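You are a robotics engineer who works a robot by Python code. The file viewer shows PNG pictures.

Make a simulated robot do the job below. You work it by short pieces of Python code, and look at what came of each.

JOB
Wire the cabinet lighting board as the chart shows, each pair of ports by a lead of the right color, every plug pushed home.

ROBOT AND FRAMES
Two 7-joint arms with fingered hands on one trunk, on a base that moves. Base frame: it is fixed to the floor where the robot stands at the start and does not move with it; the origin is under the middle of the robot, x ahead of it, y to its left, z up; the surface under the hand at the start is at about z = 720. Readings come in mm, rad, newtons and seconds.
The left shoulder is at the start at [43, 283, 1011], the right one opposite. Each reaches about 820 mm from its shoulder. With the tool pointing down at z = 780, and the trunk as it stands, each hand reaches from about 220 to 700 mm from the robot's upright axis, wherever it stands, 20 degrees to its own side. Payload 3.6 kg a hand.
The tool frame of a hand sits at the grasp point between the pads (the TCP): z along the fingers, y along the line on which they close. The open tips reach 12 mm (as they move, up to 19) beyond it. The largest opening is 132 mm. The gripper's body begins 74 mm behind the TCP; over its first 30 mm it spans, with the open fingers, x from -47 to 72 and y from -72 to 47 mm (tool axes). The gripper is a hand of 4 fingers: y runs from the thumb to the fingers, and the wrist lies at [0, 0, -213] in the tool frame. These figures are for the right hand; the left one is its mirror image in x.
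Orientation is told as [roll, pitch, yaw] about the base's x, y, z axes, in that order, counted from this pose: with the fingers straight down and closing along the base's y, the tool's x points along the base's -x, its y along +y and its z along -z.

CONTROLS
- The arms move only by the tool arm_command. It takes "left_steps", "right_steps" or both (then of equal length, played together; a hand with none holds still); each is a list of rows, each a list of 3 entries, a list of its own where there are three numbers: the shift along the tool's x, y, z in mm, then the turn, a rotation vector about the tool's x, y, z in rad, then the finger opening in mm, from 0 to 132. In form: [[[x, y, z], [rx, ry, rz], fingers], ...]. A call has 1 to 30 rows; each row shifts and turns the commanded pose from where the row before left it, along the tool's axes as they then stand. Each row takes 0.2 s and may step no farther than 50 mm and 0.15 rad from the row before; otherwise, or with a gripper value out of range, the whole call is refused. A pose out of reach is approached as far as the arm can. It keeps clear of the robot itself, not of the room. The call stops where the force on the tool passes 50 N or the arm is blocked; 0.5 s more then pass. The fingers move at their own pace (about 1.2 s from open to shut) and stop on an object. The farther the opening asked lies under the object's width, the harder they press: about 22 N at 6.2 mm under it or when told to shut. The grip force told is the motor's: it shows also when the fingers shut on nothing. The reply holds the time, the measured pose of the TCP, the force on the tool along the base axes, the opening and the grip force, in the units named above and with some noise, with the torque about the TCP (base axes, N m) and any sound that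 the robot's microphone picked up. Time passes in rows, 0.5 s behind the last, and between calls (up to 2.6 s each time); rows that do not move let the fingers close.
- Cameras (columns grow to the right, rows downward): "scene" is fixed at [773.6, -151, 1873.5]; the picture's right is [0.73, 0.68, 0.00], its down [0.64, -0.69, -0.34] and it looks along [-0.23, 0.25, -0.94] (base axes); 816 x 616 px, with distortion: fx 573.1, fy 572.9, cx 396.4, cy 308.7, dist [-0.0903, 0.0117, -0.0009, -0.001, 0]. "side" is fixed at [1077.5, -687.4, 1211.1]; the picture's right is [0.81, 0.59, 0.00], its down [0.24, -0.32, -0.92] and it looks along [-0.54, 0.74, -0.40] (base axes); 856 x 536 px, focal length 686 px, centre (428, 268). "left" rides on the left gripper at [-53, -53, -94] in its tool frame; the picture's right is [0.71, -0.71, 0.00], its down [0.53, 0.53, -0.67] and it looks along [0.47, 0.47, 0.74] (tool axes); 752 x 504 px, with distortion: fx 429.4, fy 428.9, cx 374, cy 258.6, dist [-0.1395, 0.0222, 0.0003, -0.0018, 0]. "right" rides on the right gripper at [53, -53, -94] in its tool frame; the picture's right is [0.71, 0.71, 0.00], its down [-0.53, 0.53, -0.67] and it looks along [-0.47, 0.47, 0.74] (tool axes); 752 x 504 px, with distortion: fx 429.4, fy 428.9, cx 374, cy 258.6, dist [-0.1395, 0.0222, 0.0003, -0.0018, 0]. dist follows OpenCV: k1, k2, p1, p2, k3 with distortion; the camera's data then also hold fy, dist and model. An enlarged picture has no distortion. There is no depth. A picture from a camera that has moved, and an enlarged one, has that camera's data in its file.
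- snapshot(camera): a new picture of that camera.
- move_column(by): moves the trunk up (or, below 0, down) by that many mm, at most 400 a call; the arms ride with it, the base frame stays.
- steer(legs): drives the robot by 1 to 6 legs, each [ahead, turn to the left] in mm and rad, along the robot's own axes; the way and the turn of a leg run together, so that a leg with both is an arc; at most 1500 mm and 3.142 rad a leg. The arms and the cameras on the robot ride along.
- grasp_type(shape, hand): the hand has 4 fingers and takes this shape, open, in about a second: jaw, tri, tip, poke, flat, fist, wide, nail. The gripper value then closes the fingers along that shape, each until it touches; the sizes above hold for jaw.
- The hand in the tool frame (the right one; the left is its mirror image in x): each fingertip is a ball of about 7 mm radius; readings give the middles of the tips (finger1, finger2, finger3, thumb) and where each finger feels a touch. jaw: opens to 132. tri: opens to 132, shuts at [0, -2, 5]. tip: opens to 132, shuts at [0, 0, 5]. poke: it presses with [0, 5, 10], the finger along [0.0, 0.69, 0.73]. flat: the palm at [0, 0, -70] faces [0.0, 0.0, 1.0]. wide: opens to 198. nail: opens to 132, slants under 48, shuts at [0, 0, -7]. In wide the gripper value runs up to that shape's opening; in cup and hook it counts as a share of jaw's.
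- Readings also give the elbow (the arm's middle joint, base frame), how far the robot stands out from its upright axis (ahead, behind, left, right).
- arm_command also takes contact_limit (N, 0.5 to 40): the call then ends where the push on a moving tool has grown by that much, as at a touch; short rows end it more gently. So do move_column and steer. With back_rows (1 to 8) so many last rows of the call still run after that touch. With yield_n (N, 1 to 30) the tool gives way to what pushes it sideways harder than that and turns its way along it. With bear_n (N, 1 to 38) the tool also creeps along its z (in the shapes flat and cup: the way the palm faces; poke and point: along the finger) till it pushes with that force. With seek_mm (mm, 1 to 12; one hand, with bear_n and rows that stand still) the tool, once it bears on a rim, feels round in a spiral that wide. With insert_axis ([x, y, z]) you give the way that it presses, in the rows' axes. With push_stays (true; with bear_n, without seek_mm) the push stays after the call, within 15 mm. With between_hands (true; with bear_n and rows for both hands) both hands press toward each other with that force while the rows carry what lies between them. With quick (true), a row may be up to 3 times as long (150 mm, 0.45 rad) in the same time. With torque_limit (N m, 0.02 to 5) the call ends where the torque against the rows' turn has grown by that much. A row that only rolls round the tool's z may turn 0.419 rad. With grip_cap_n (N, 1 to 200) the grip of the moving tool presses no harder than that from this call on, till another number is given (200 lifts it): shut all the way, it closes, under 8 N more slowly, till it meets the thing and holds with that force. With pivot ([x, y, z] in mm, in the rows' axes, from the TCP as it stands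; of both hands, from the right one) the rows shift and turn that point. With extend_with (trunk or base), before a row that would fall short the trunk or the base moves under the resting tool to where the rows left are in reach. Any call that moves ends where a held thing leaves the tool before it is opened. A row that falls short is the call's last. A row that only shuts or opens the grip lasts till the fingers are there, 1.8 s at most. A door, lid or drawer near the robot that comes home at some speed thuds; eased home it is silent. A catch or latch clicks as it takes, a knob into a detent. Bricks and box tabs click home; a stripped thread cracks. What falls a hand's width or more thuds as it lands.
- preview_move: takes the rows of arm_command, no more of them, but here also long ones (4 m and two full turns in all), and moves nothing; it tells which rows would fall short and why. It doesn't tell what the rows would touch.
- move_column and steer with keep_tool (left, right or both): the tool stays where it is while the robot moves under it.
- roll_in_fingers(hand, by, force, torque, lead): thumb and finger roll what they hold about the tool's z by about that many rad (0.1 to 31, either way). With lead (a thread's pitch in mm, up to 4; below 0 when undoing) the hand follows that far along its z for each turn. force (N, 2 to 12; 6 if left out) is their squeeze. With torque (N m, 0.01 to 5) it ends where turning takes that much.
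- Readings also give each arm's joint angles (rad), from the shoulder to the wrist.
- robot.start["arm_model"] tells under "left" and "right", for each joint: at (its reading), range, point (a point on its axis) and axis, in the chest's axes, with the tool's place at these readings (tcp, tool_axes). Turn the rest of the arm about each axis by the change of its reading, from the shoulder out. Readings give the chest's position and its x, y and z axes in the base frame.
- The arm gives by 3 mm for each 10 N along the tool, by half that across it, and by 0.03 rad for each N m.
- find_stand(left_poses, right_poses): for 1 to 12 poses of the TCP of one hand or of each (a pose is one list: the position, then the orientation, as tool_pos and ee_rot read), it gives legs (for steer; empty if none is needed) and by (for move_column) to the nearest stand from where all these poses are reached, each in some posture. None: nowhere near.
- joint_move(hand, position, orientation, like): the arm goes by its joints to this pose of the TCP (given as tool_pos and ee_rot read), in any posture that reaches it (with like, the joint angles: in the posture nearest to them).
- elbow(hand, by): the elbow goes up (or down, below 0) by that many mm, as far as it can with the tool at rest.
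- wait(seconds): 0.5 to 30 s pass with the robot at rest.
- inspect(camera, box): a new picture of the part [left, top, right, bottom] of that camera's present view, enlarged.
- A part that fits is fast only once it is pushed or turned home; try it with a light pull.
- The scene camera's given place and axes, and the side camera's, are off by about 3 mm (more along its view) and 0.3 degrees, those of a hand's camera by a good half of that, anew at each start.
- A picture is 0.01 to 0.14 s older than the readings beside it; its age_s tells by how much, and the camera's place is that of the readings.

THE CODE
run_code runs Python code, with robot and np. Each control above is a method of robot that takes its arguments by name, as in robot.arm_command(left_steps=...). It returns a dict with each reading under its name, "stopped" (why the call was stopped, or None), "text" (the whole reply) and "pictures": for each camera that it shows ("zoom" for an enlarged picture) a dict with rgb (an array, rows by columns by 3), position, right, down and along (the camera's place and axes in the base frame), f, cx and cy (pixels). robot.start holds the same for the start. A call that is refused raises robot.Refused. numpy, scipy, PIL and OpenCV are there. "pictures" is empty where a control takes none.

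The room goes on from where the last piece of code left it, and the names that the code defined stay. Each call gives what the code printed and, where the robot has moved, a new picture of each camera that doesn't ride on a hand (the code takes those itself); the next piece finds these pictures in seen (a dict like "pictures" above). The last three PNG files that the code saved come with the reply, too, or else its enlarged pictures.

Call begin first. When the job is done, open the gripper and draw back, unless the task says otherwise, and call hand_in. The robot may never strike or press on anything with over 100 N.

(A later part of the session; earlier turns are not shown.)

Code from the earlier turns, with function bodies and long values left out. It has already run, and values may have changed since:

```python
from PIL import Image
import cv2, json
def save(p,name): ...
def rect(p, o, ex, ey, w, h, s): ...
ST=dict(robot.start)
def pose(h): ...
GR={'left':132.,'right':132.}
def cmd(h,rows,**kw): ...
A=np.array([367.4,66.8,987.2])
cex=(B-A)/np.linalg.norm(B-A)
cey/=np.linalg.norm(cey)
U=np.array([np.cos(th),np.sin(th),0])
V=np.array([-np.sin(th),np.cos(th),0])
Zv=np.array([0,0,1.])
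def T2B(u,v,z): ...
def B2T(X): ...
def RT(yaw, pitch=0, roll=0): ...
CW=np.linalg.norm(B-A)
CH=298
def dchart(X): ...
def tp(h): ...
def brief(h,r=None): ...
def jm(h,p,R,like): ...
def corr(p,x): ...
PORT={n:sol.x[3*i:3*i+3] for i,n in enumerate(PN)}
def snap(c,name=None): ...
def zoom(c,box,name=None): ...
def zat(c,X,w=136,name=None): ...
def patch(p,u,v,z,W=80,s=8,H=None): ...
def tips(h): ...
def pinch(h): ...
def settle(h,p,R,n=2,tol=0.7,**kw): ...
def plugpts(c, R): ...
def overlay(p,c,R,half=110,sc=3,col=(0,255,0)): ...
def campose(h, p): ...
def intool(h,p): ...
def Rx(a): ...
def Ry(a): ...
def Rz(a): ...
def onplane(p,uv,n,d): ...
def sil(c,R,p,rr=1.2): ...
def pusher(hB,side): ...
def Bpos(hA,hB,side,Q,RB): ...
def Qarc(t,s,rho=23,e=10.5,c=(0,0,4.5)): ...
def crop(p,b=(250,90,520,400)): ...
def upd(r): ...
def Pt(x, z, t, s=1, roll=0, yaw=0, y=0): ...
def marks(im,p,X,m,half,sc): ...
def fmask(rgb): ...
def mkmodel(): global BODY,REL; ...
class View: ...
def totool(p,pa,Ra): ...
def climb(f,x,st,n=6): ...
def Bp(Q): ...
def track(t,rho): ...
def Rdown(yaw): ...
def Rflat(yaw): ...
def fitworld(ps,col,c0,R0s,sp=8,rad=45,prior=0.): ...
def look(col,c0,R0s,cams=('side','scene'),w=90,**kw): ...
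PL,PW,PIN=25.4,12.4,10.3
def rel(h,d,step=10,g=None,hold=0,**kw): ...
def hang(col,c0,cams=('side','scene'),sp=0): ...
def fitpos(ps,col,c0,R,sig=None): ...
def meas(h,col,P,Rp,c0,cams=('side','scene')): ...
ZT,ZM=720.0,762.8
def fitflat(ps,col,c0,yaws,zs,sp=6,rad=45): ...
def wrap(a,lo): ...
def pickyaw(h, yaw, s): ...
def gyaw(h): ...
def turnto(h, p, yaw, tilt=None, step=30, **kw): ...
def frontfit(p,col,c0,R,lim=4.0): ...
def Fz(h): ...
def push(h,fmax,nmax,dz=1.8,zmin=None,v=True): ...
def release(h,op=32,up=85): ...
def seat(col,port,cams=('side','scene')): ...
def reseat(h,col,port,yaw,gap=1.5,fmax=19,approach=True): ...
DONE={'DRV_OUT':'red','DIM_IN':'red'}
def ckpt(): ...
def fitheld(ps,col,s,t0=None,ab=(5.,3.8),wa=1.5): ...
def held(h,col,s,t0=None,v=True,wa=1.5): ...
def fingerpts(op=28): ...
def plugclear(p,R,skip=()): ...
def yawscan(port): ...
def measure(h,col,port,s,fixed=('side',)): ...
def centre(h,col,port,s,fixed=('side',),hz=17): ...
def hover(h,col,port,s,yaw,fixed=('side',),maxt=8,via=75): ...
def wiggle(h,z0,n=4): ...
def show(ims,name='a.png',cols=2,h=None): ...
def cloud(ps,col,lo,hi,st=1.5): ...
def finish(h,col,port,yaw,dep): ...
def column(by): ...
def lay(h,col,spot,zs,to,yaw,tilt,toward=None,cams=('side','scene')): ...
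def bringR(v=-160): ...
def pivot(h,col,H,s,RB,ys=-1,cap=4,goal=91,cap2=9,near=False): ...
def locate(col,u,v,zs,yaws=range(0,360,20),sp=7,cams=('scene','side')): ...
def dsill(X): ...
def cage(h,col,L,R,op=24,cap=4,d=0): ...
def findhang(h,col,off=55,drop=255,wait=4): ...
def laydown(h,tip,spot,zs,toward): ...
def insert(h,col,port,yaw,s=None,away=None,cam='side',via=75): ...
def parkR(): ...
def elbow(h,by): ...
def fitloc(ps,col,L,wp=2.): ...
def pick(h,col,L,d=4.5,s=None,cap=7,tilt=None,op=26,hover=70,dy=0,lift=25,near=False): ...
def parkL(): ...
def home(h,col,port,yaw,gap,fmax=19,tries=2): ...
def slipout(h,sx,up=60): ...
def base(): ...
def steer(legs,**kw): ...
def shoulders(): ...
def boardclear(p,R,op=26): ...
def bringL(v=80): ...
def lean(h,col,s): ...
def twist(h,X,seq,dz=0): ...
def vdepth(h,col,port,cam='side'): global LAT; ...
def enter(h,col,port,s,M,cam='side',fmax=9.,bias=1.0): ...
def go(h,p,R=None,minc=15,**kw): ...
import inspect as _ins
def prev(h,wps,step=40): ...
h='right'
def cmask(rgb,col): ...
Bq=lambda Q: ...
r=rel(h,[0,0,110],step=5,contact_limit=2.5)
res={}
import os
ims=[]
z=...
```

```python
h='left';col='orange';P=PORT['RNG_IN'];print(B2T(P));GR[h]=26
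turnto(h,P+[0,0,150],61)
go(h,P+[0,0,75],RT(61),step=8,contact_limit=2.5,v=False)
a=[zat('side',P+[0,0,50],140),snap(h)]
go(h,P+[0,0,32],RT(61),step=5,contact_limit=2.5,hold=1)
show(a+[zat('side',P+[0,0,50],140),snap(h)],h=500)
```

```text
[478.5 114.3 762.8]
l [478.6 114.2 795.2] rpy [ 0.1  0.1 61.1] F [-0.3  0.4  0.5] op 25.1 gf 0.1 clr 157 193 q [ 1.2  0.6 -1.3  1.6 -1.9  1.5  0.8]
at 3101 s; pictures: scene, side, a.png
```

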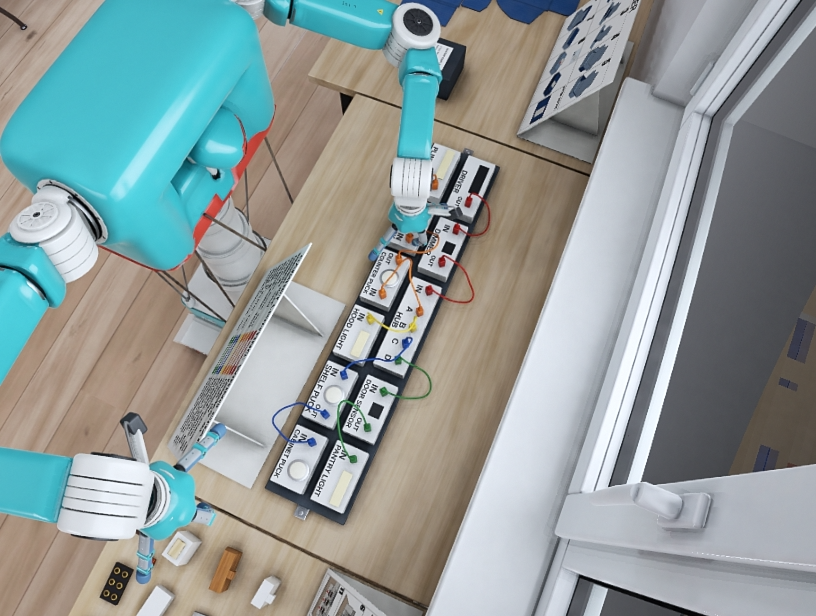

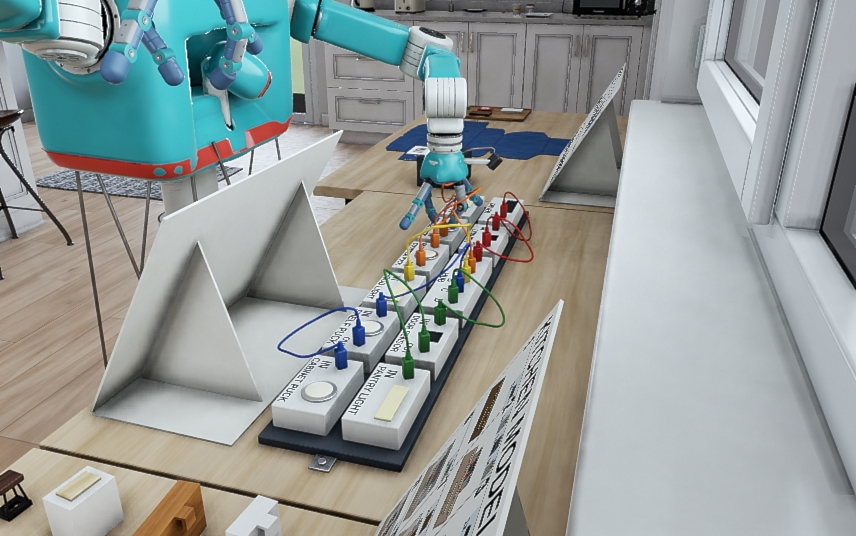

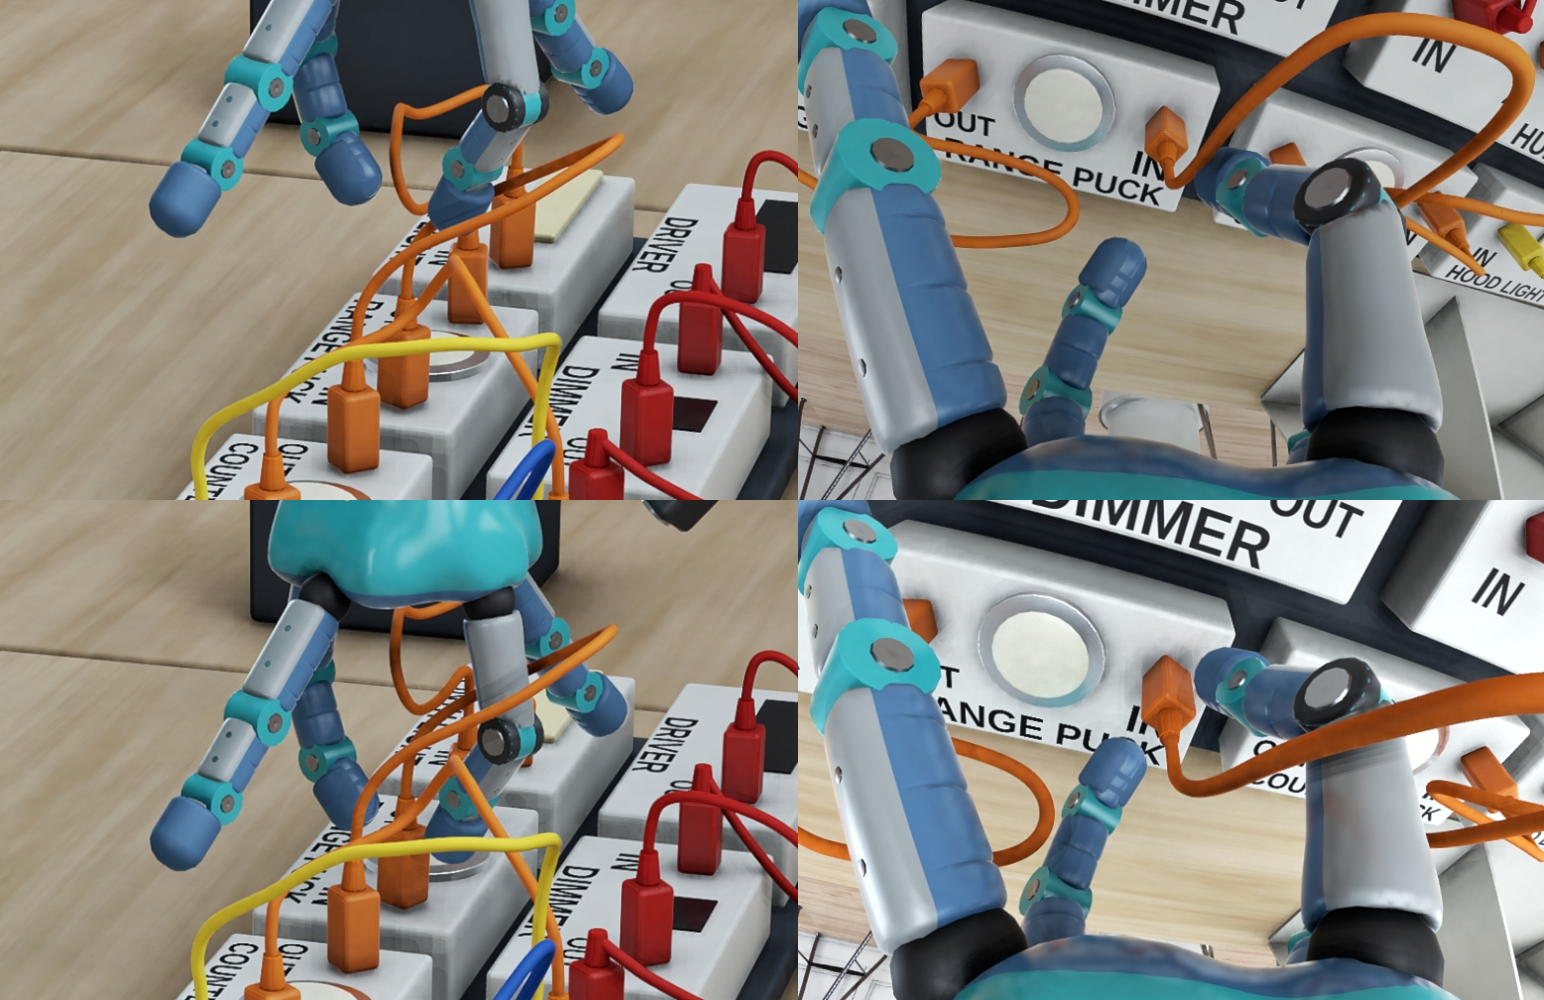

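```python
import os;print(os.path.abspath('ch.png'))
Image.open('ch.png').save('b.png')
```

```text
/workdir/runs/start0/ch.png
at 3101 s; pictures: b.png
```

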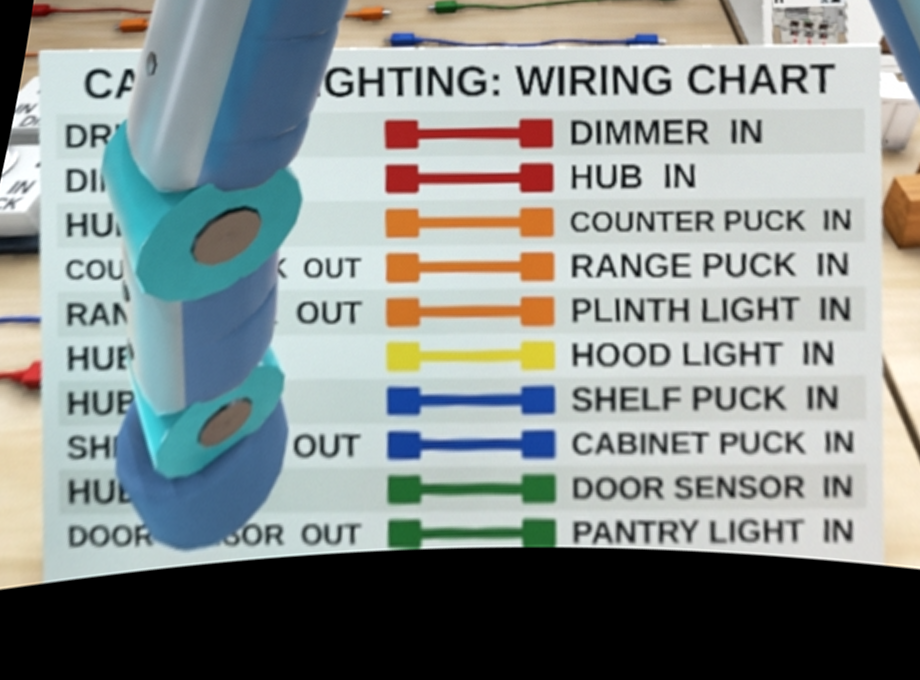

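```python
rel(h,P+[0,0,23.5]-pose(h)[0],step=4,hold=2)
cmd(h,[[[0,0,0],[0,0,0],0]]*3,grip_cap_n=200); print('  regrip',tp(h)-B2T(P),pinch(h),B2T(ST[h+'_contact_force']))
push(h,20,12,dz=1.9)
release(h,op=24,up=3)
r=rel(h,[0,0,40],step=3,contact_limit=2);brief(h)
a=[zat('side',P+[0,0,50],140),snap(h)]
if not r['stopped']: r=rel(h,[0,0,40],step=3,contact_limit=2);brief(h)
show(a+[zat('side',P+[0,0,50],140),snap(h)],h=500)
```

```text
regrip [ 0.6 -0.4 23.3] [0.1 0.9 5.5] [ 0.6 -0.2 -0.8]
  push 23.8/2.3 23.5/4.4 21.8/7.0 19.9/10.6 19.7/12.3 18.9/14.3 18.4/18.3 18.3/19.5 18.8/22.8 F [-1.4  1.5 22.8] T [-0.01, 0.03, 0.01]
l [477.9 115.4 825.3] rpy [ 0.1  0.2 61.1] F [-0.1 -0.3  0.5] op 25.2 gf 0.1 clr 158 192 q [ 1.2  0.6 -1.2  1.7 -1.8  1.5  0.8]  
l [477.9 115.1 865.9] rpy [ 0.1  0.1 61.1] F [-0.3 -0.3 -0.4] op 25.2 gf 0.1 clr 156 193 q [ 1.3  0.7 -1.2  1.7 -1.8  1.6  0.8]
at 3125 s; pictures: scene, side, a.png
```

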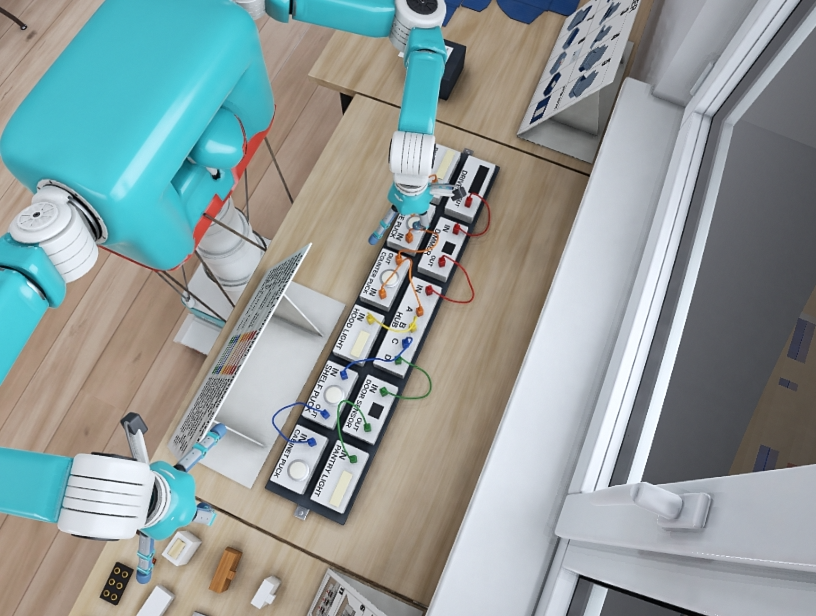

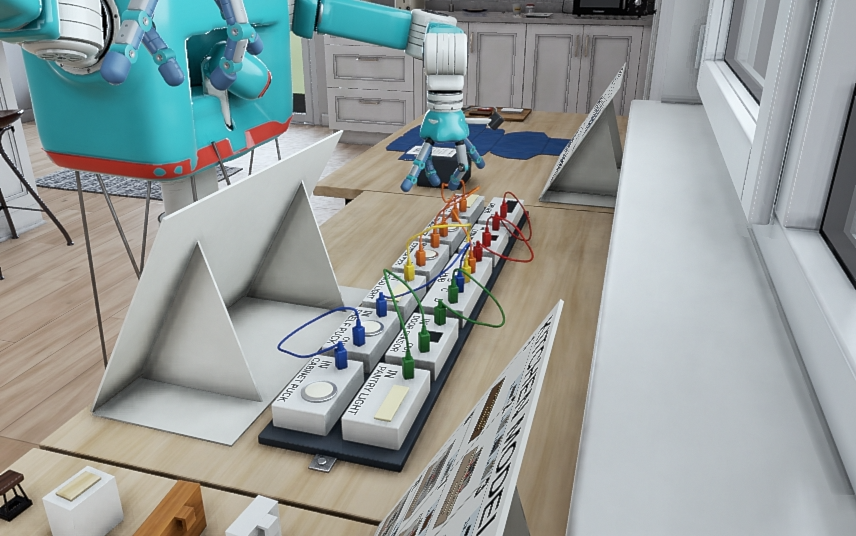

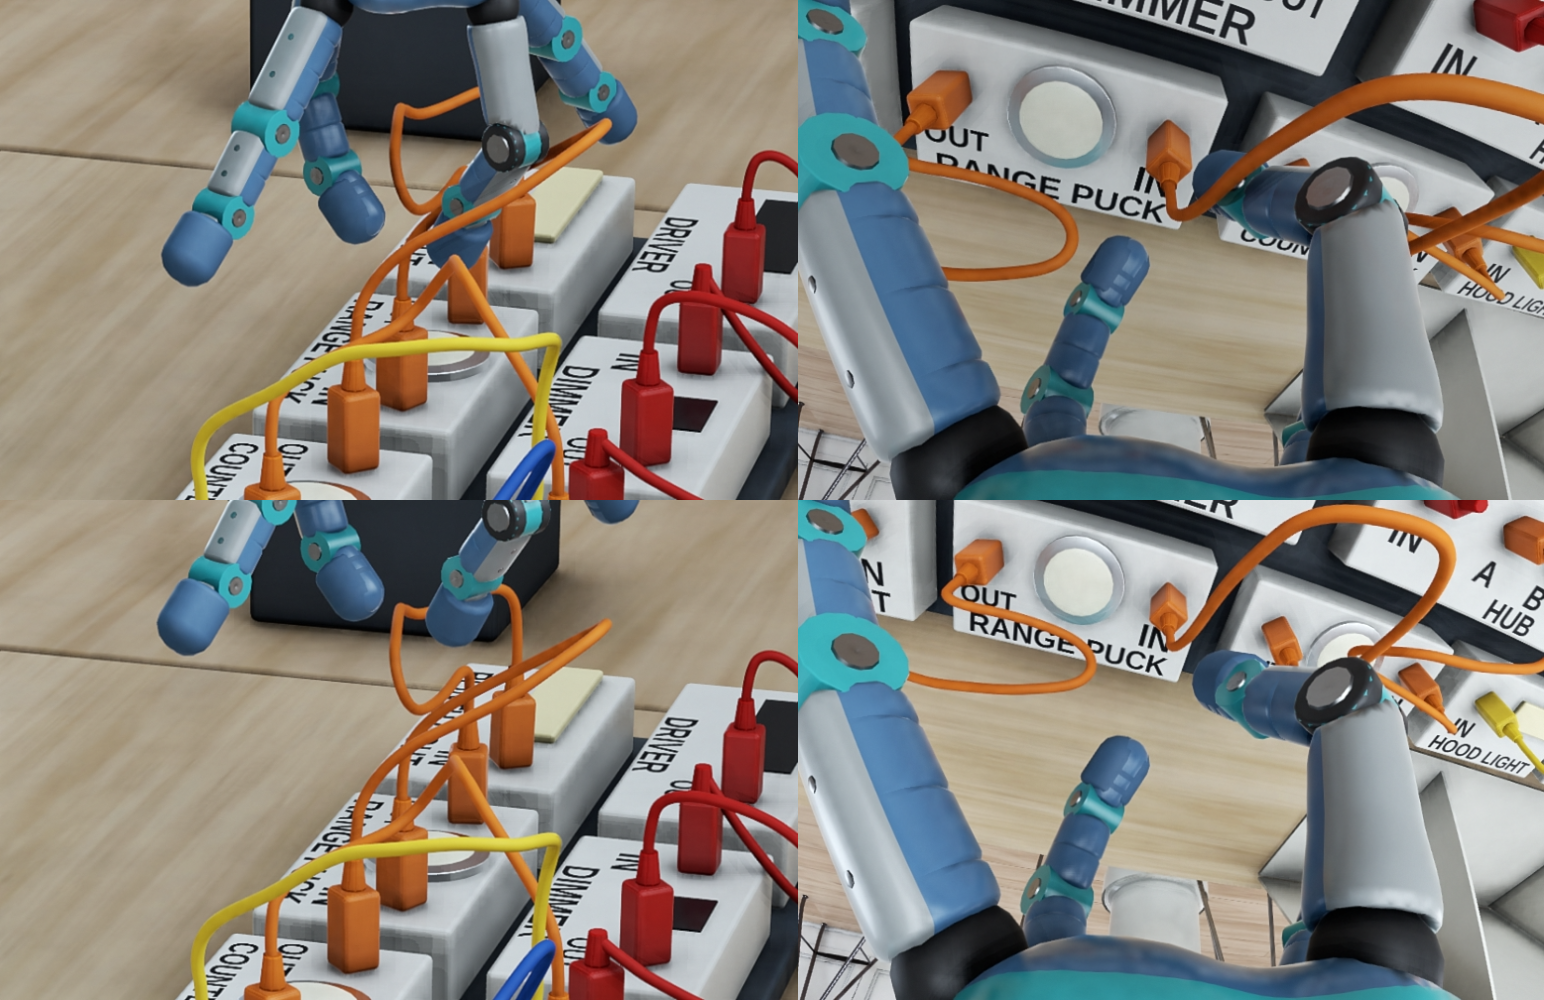

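```python
rel(h,[0,0,60],step=10);go(h,T2B(420,300,1000),RT(61))
for n in('RNG_IN','CNT_OUT','RNG_OUT','PLI_IN','CNT_IN','HUB_A'): seat(DONE[n],n)
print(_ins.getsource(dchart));print(type(CH),np.shape(CH) if not isinstance(CH,dict) else CH.keys())
try: print(np.round([B2T(x) for x in np.array(CH).reshape(-1,3)[:6]]))
except Exception as e: print(e)
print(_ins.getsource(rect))
```

```text
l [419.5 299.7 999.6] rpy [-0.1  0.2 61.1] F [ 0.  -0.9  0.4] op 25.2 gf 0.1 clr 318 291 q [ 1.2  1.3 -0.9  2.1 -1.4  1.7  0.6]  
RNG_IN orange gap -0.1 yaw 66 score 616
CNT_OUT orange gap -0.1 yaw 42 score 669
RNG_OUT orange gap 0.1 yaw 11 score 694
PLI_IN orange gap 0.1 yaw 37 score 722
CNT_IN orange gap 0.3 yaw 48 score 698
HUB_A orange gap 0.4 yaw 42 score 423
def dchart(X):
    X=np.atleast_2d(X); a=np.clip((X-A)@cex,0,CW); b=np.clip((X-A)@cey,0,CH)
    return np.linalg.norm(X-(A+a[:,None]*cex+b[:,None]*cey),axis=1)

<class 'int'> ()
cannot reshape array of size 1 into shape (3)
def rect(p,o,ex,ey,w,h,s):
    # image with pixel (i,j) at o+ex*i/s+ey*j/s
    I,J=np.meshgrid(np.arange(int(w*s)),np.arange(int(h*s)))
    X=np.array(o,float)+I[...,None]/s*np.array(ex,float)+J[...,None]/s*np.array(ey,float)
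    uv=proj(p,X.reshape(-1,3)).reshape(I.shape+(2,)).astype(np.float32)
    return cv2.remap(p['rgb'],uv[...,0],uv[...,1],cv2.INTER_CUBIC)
at 3128 s; pictures: scene, side, 3615_zoom.png, 3616_zoom.png, 3617_zoom.png
```

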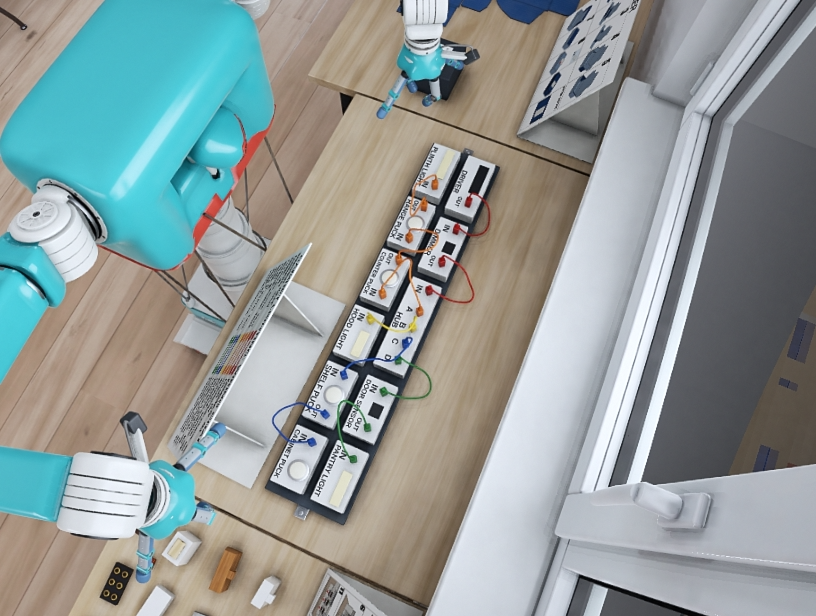

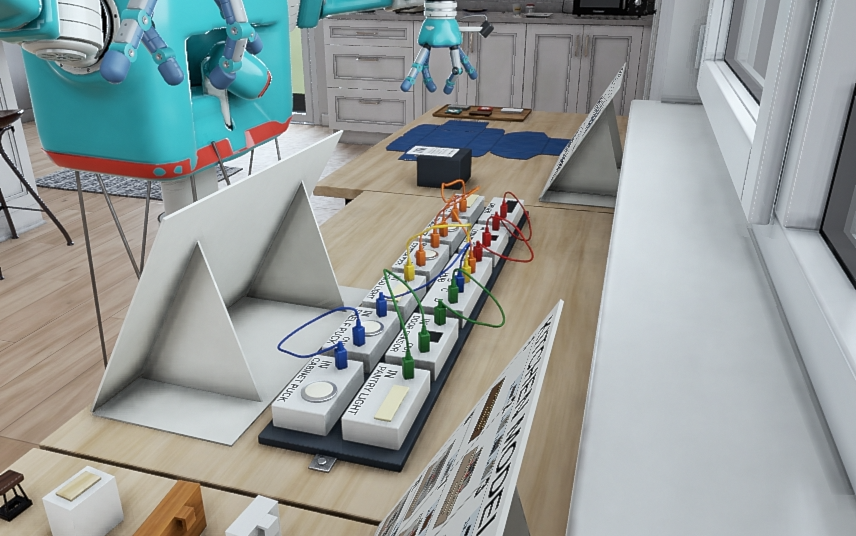

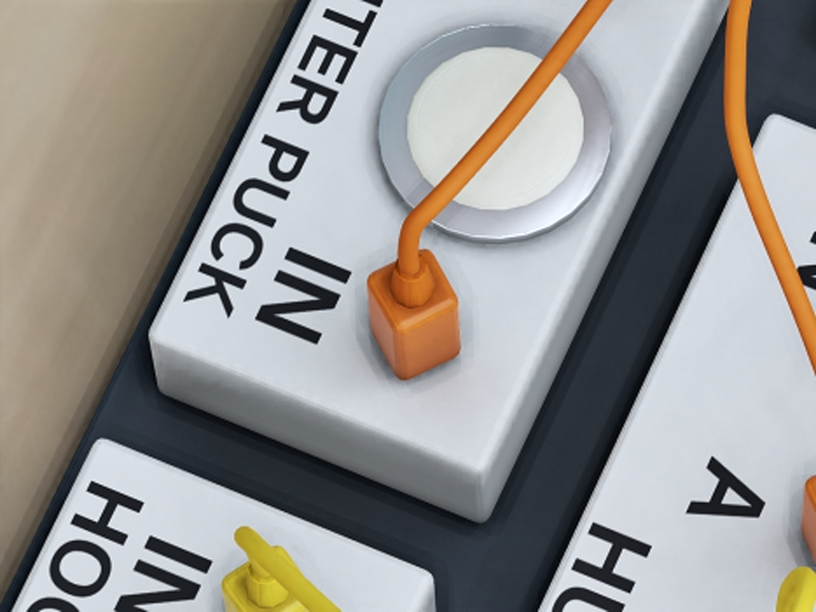

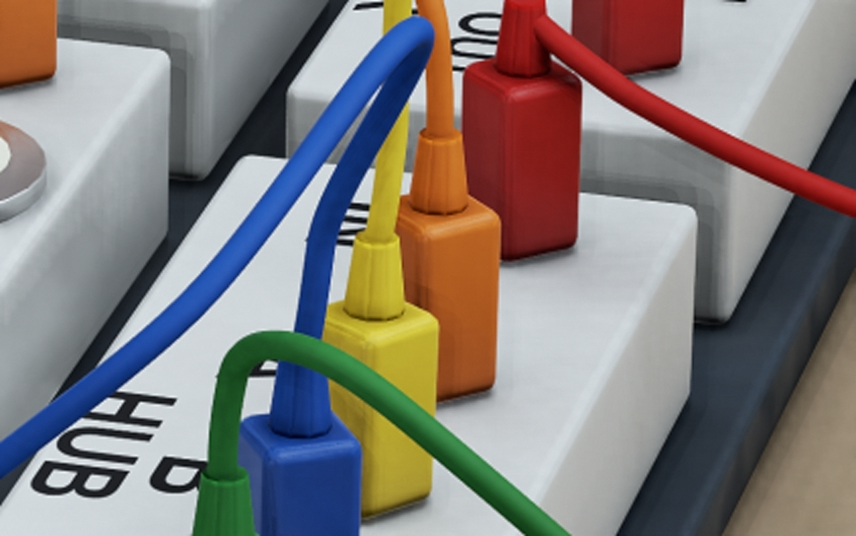

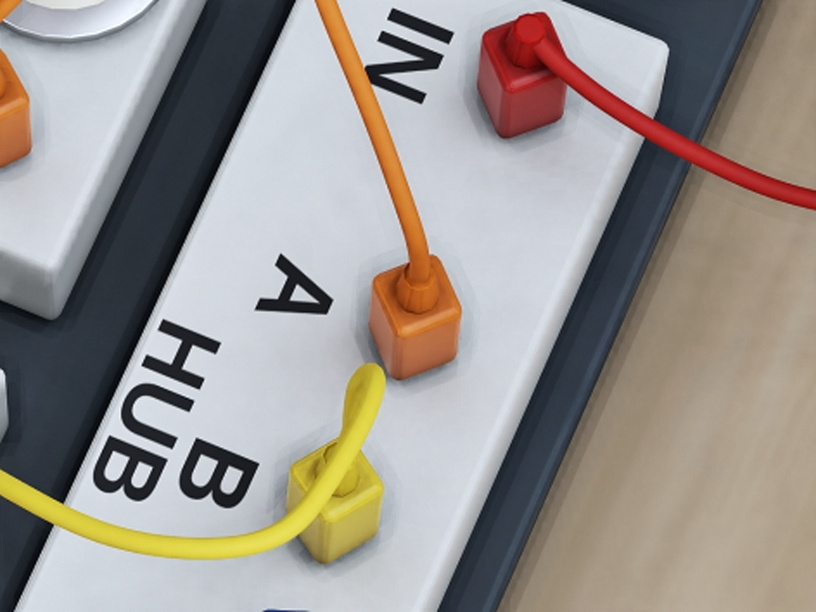

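```python
print(B2T(A),B2T(cex*100),B2T(cey*100),CW,CH)
z=zat('scene',A+cex*100+cey*140,130)
i=rect(z,A-cex*10-cey*10,cex,cey,240,300,4)
if cey[2]>0: i=i[::-1]
Image.fromarray(np.ascontiguousarray(i)).save('a.png')
```

```text
[368.4 -61.  987.2] [  -2.3 -100.     0. ] [-50.2   1.1 -86.5] 417.1679158324619 298
at 3128 s; pictures: a.png
```

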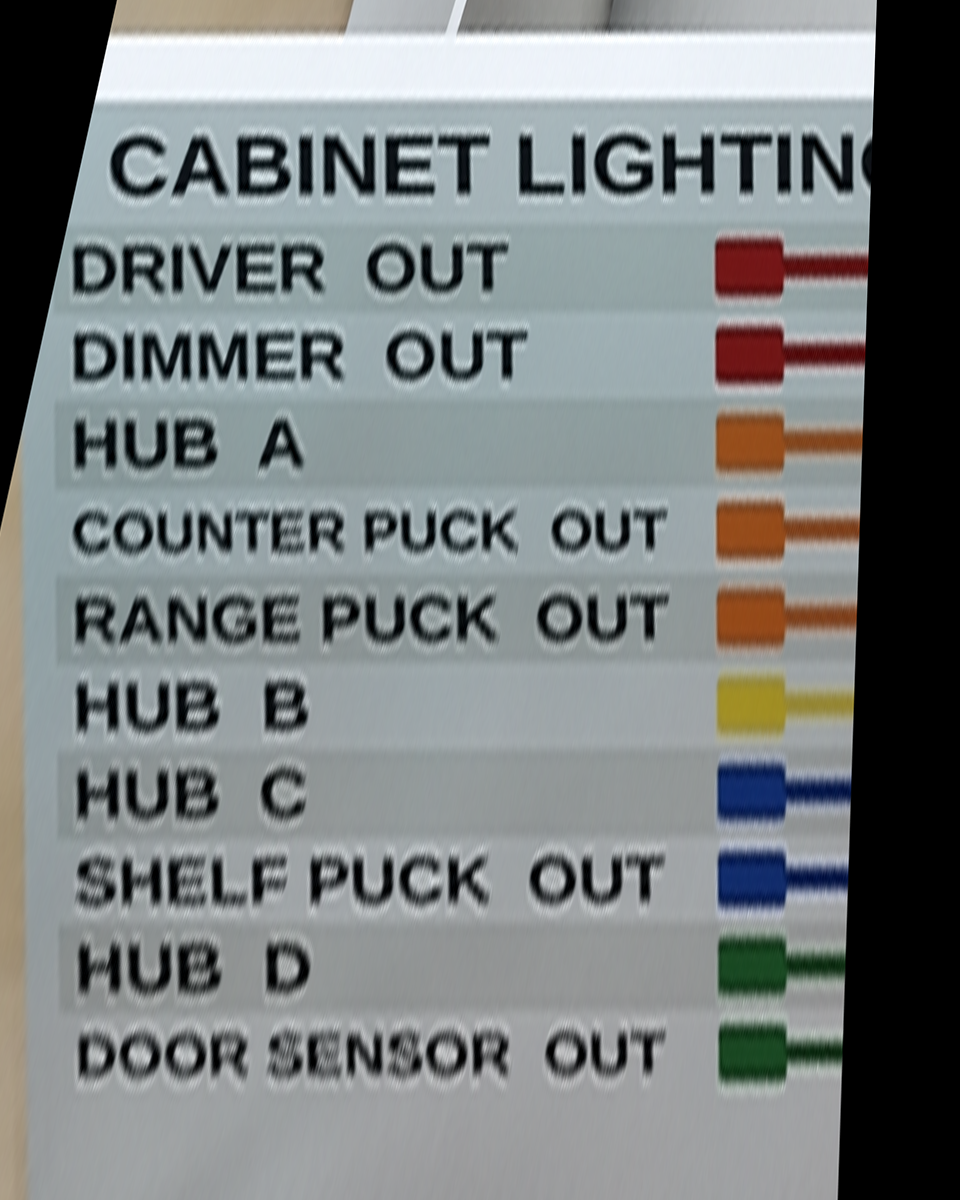

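```python
go('left',T2B(400,400,1120),RT(61),g=90);go('right',T2B(410,-540,1150),RT(-90),g=90)
steer([[-35,0]]);upd(robot.wait(seconds=5));brief('left');brief('right')
import io,contextlib
with contextlib.redirect_stdout(io.StringIO()): res={n:round(float(seat(DONE[n],n)[0][0]),1) for n in PORT}
print(res)
Image.fromarray(patch(zat('scene',T2B(510,-30,780),520),520,-35,ZM+10,W=900,s=2,H=330)).save('a.png')
show([robot.start['pictures']['scene']['rgb'],snap('scene'),robot.start['pictures']['side']['rgb'],snap('side')],name='b.png',h=560)
```

```text
l [ 397.8  398.  1120.7] rpy [-0.4 -0.  61. ] F [-0.2  0.5  0.5] op 88.8 gf 0.1 clr 417 380 q [ 1.3  1.6 -0.7  2.  -1.2  1.9  0.3]  
r [ 407.9 -540.  1148.6] rpy [ -0.1   0.  -89.8] F [ 0.2 -1.5  0.7] op 88.0 gf 0.1 clr 169 388 q [ 1.7  1.8 -1.3  1.5  1.9 -1.9  0.2]  
base [ 1.   4.5 -0.7] None None
l [ 363.2  402.2 1119.1] rpy [-0.3 -0.1 61.3] F [ 0.4 -0.  -0.4] op 88.9 gf 0.0 clr 440 407 q [ 1.3  1.6 -0.7  2.  -1.2  1.9  0.3]  
r [ 374.5 -536.9 1150. ] rpy [ -0.1  -0.1 -89.7] F [ 0.1 -0.3 -1.4] op 89.3 gf 0.1 clr 162 417 q [ 1.7  1.8 -1.3  1.5  1.9 -1.9  0.2]  
{'DRV_OUT': -0.1, 'DIM_IN': 0.1, 'DIM_OUT': -0.3, 'HUB_IN': 0.3, 'HUB_A': 0.4, 'HUB_B': 0.3, 'HUB_C': 0.1, 'HUB_D': 0.1, 'DOOR_IN': 0.1, 'DOOR_OUT': 0.2, 'PAN_IN': 0.0, 'PLI_IN': 0.1, 'RNG_OUT': 0.1, 'RNG_IN': -0.1, 'CNT_OUT': -0.2, 'CNT_IN': 0.3, 'HOOD_IN': 0.2, 'SHF_IN': 0.2, 'SHF_OUT': -0.0, 'CAB_IN': 0.1}
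at 3137 s; pictures: scene, side, a.png, b.png
```

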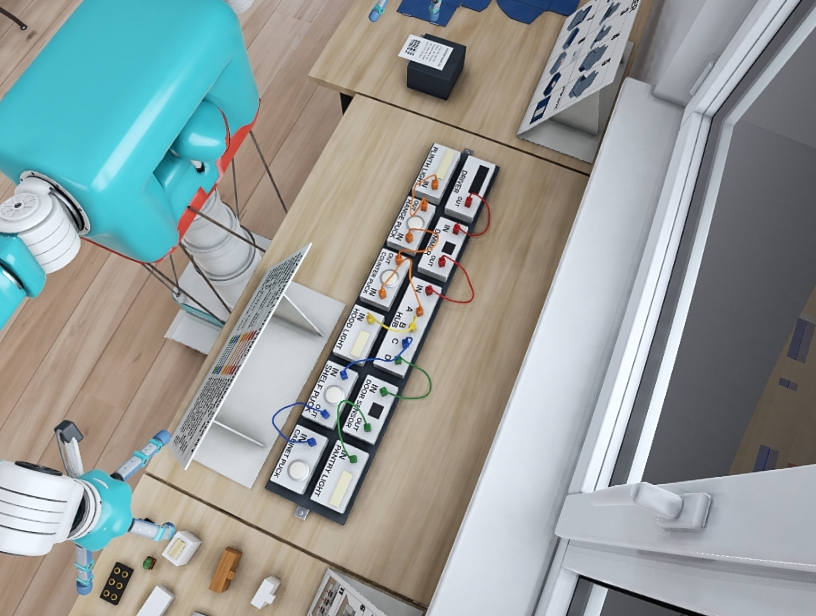

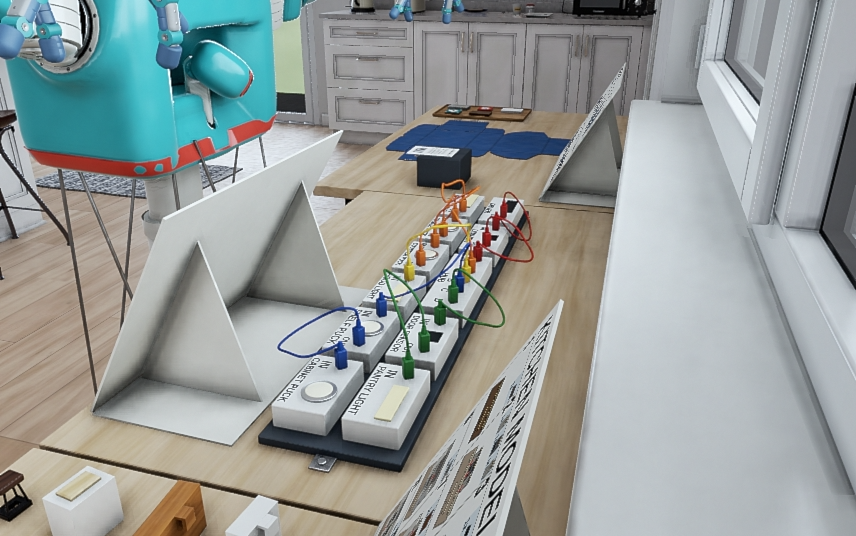

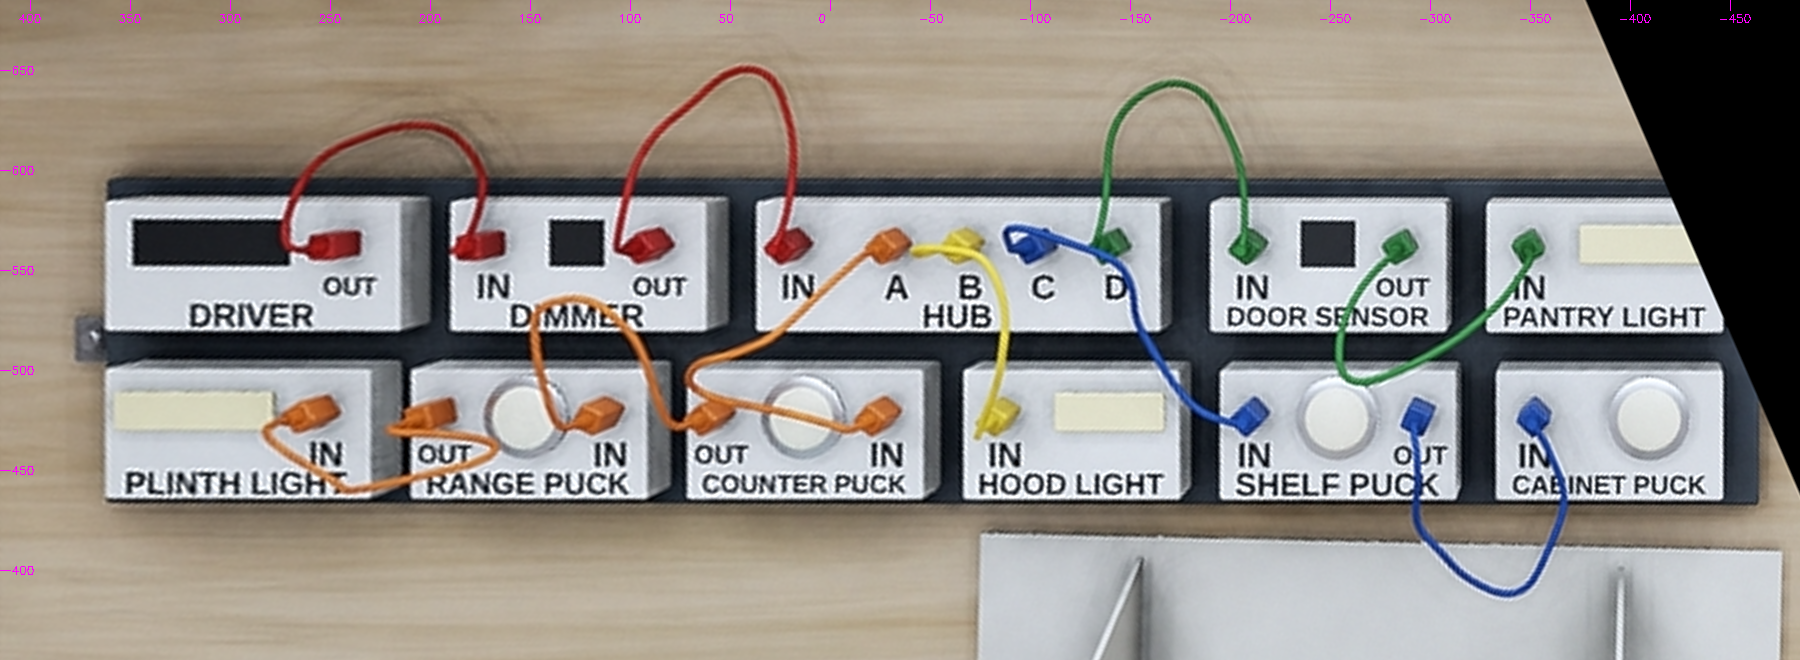

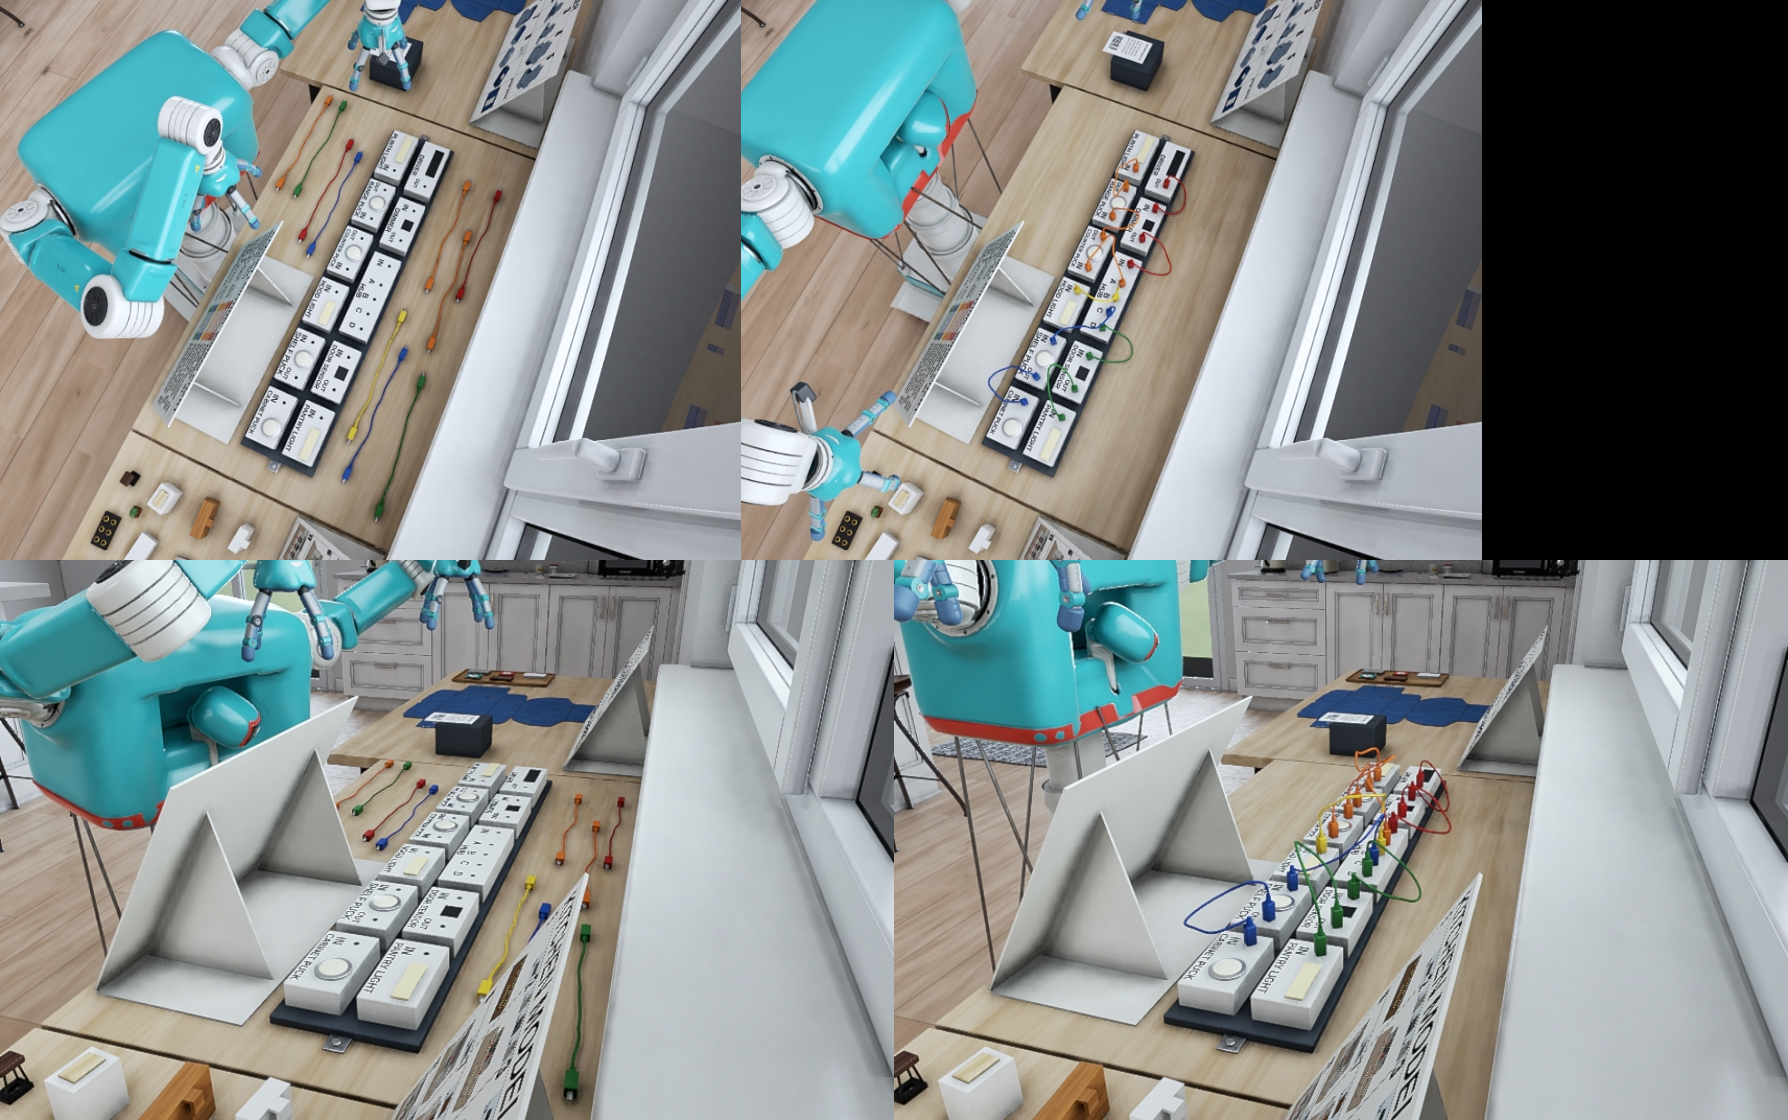

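Request:
hand_in()

```text
Handed in.
```

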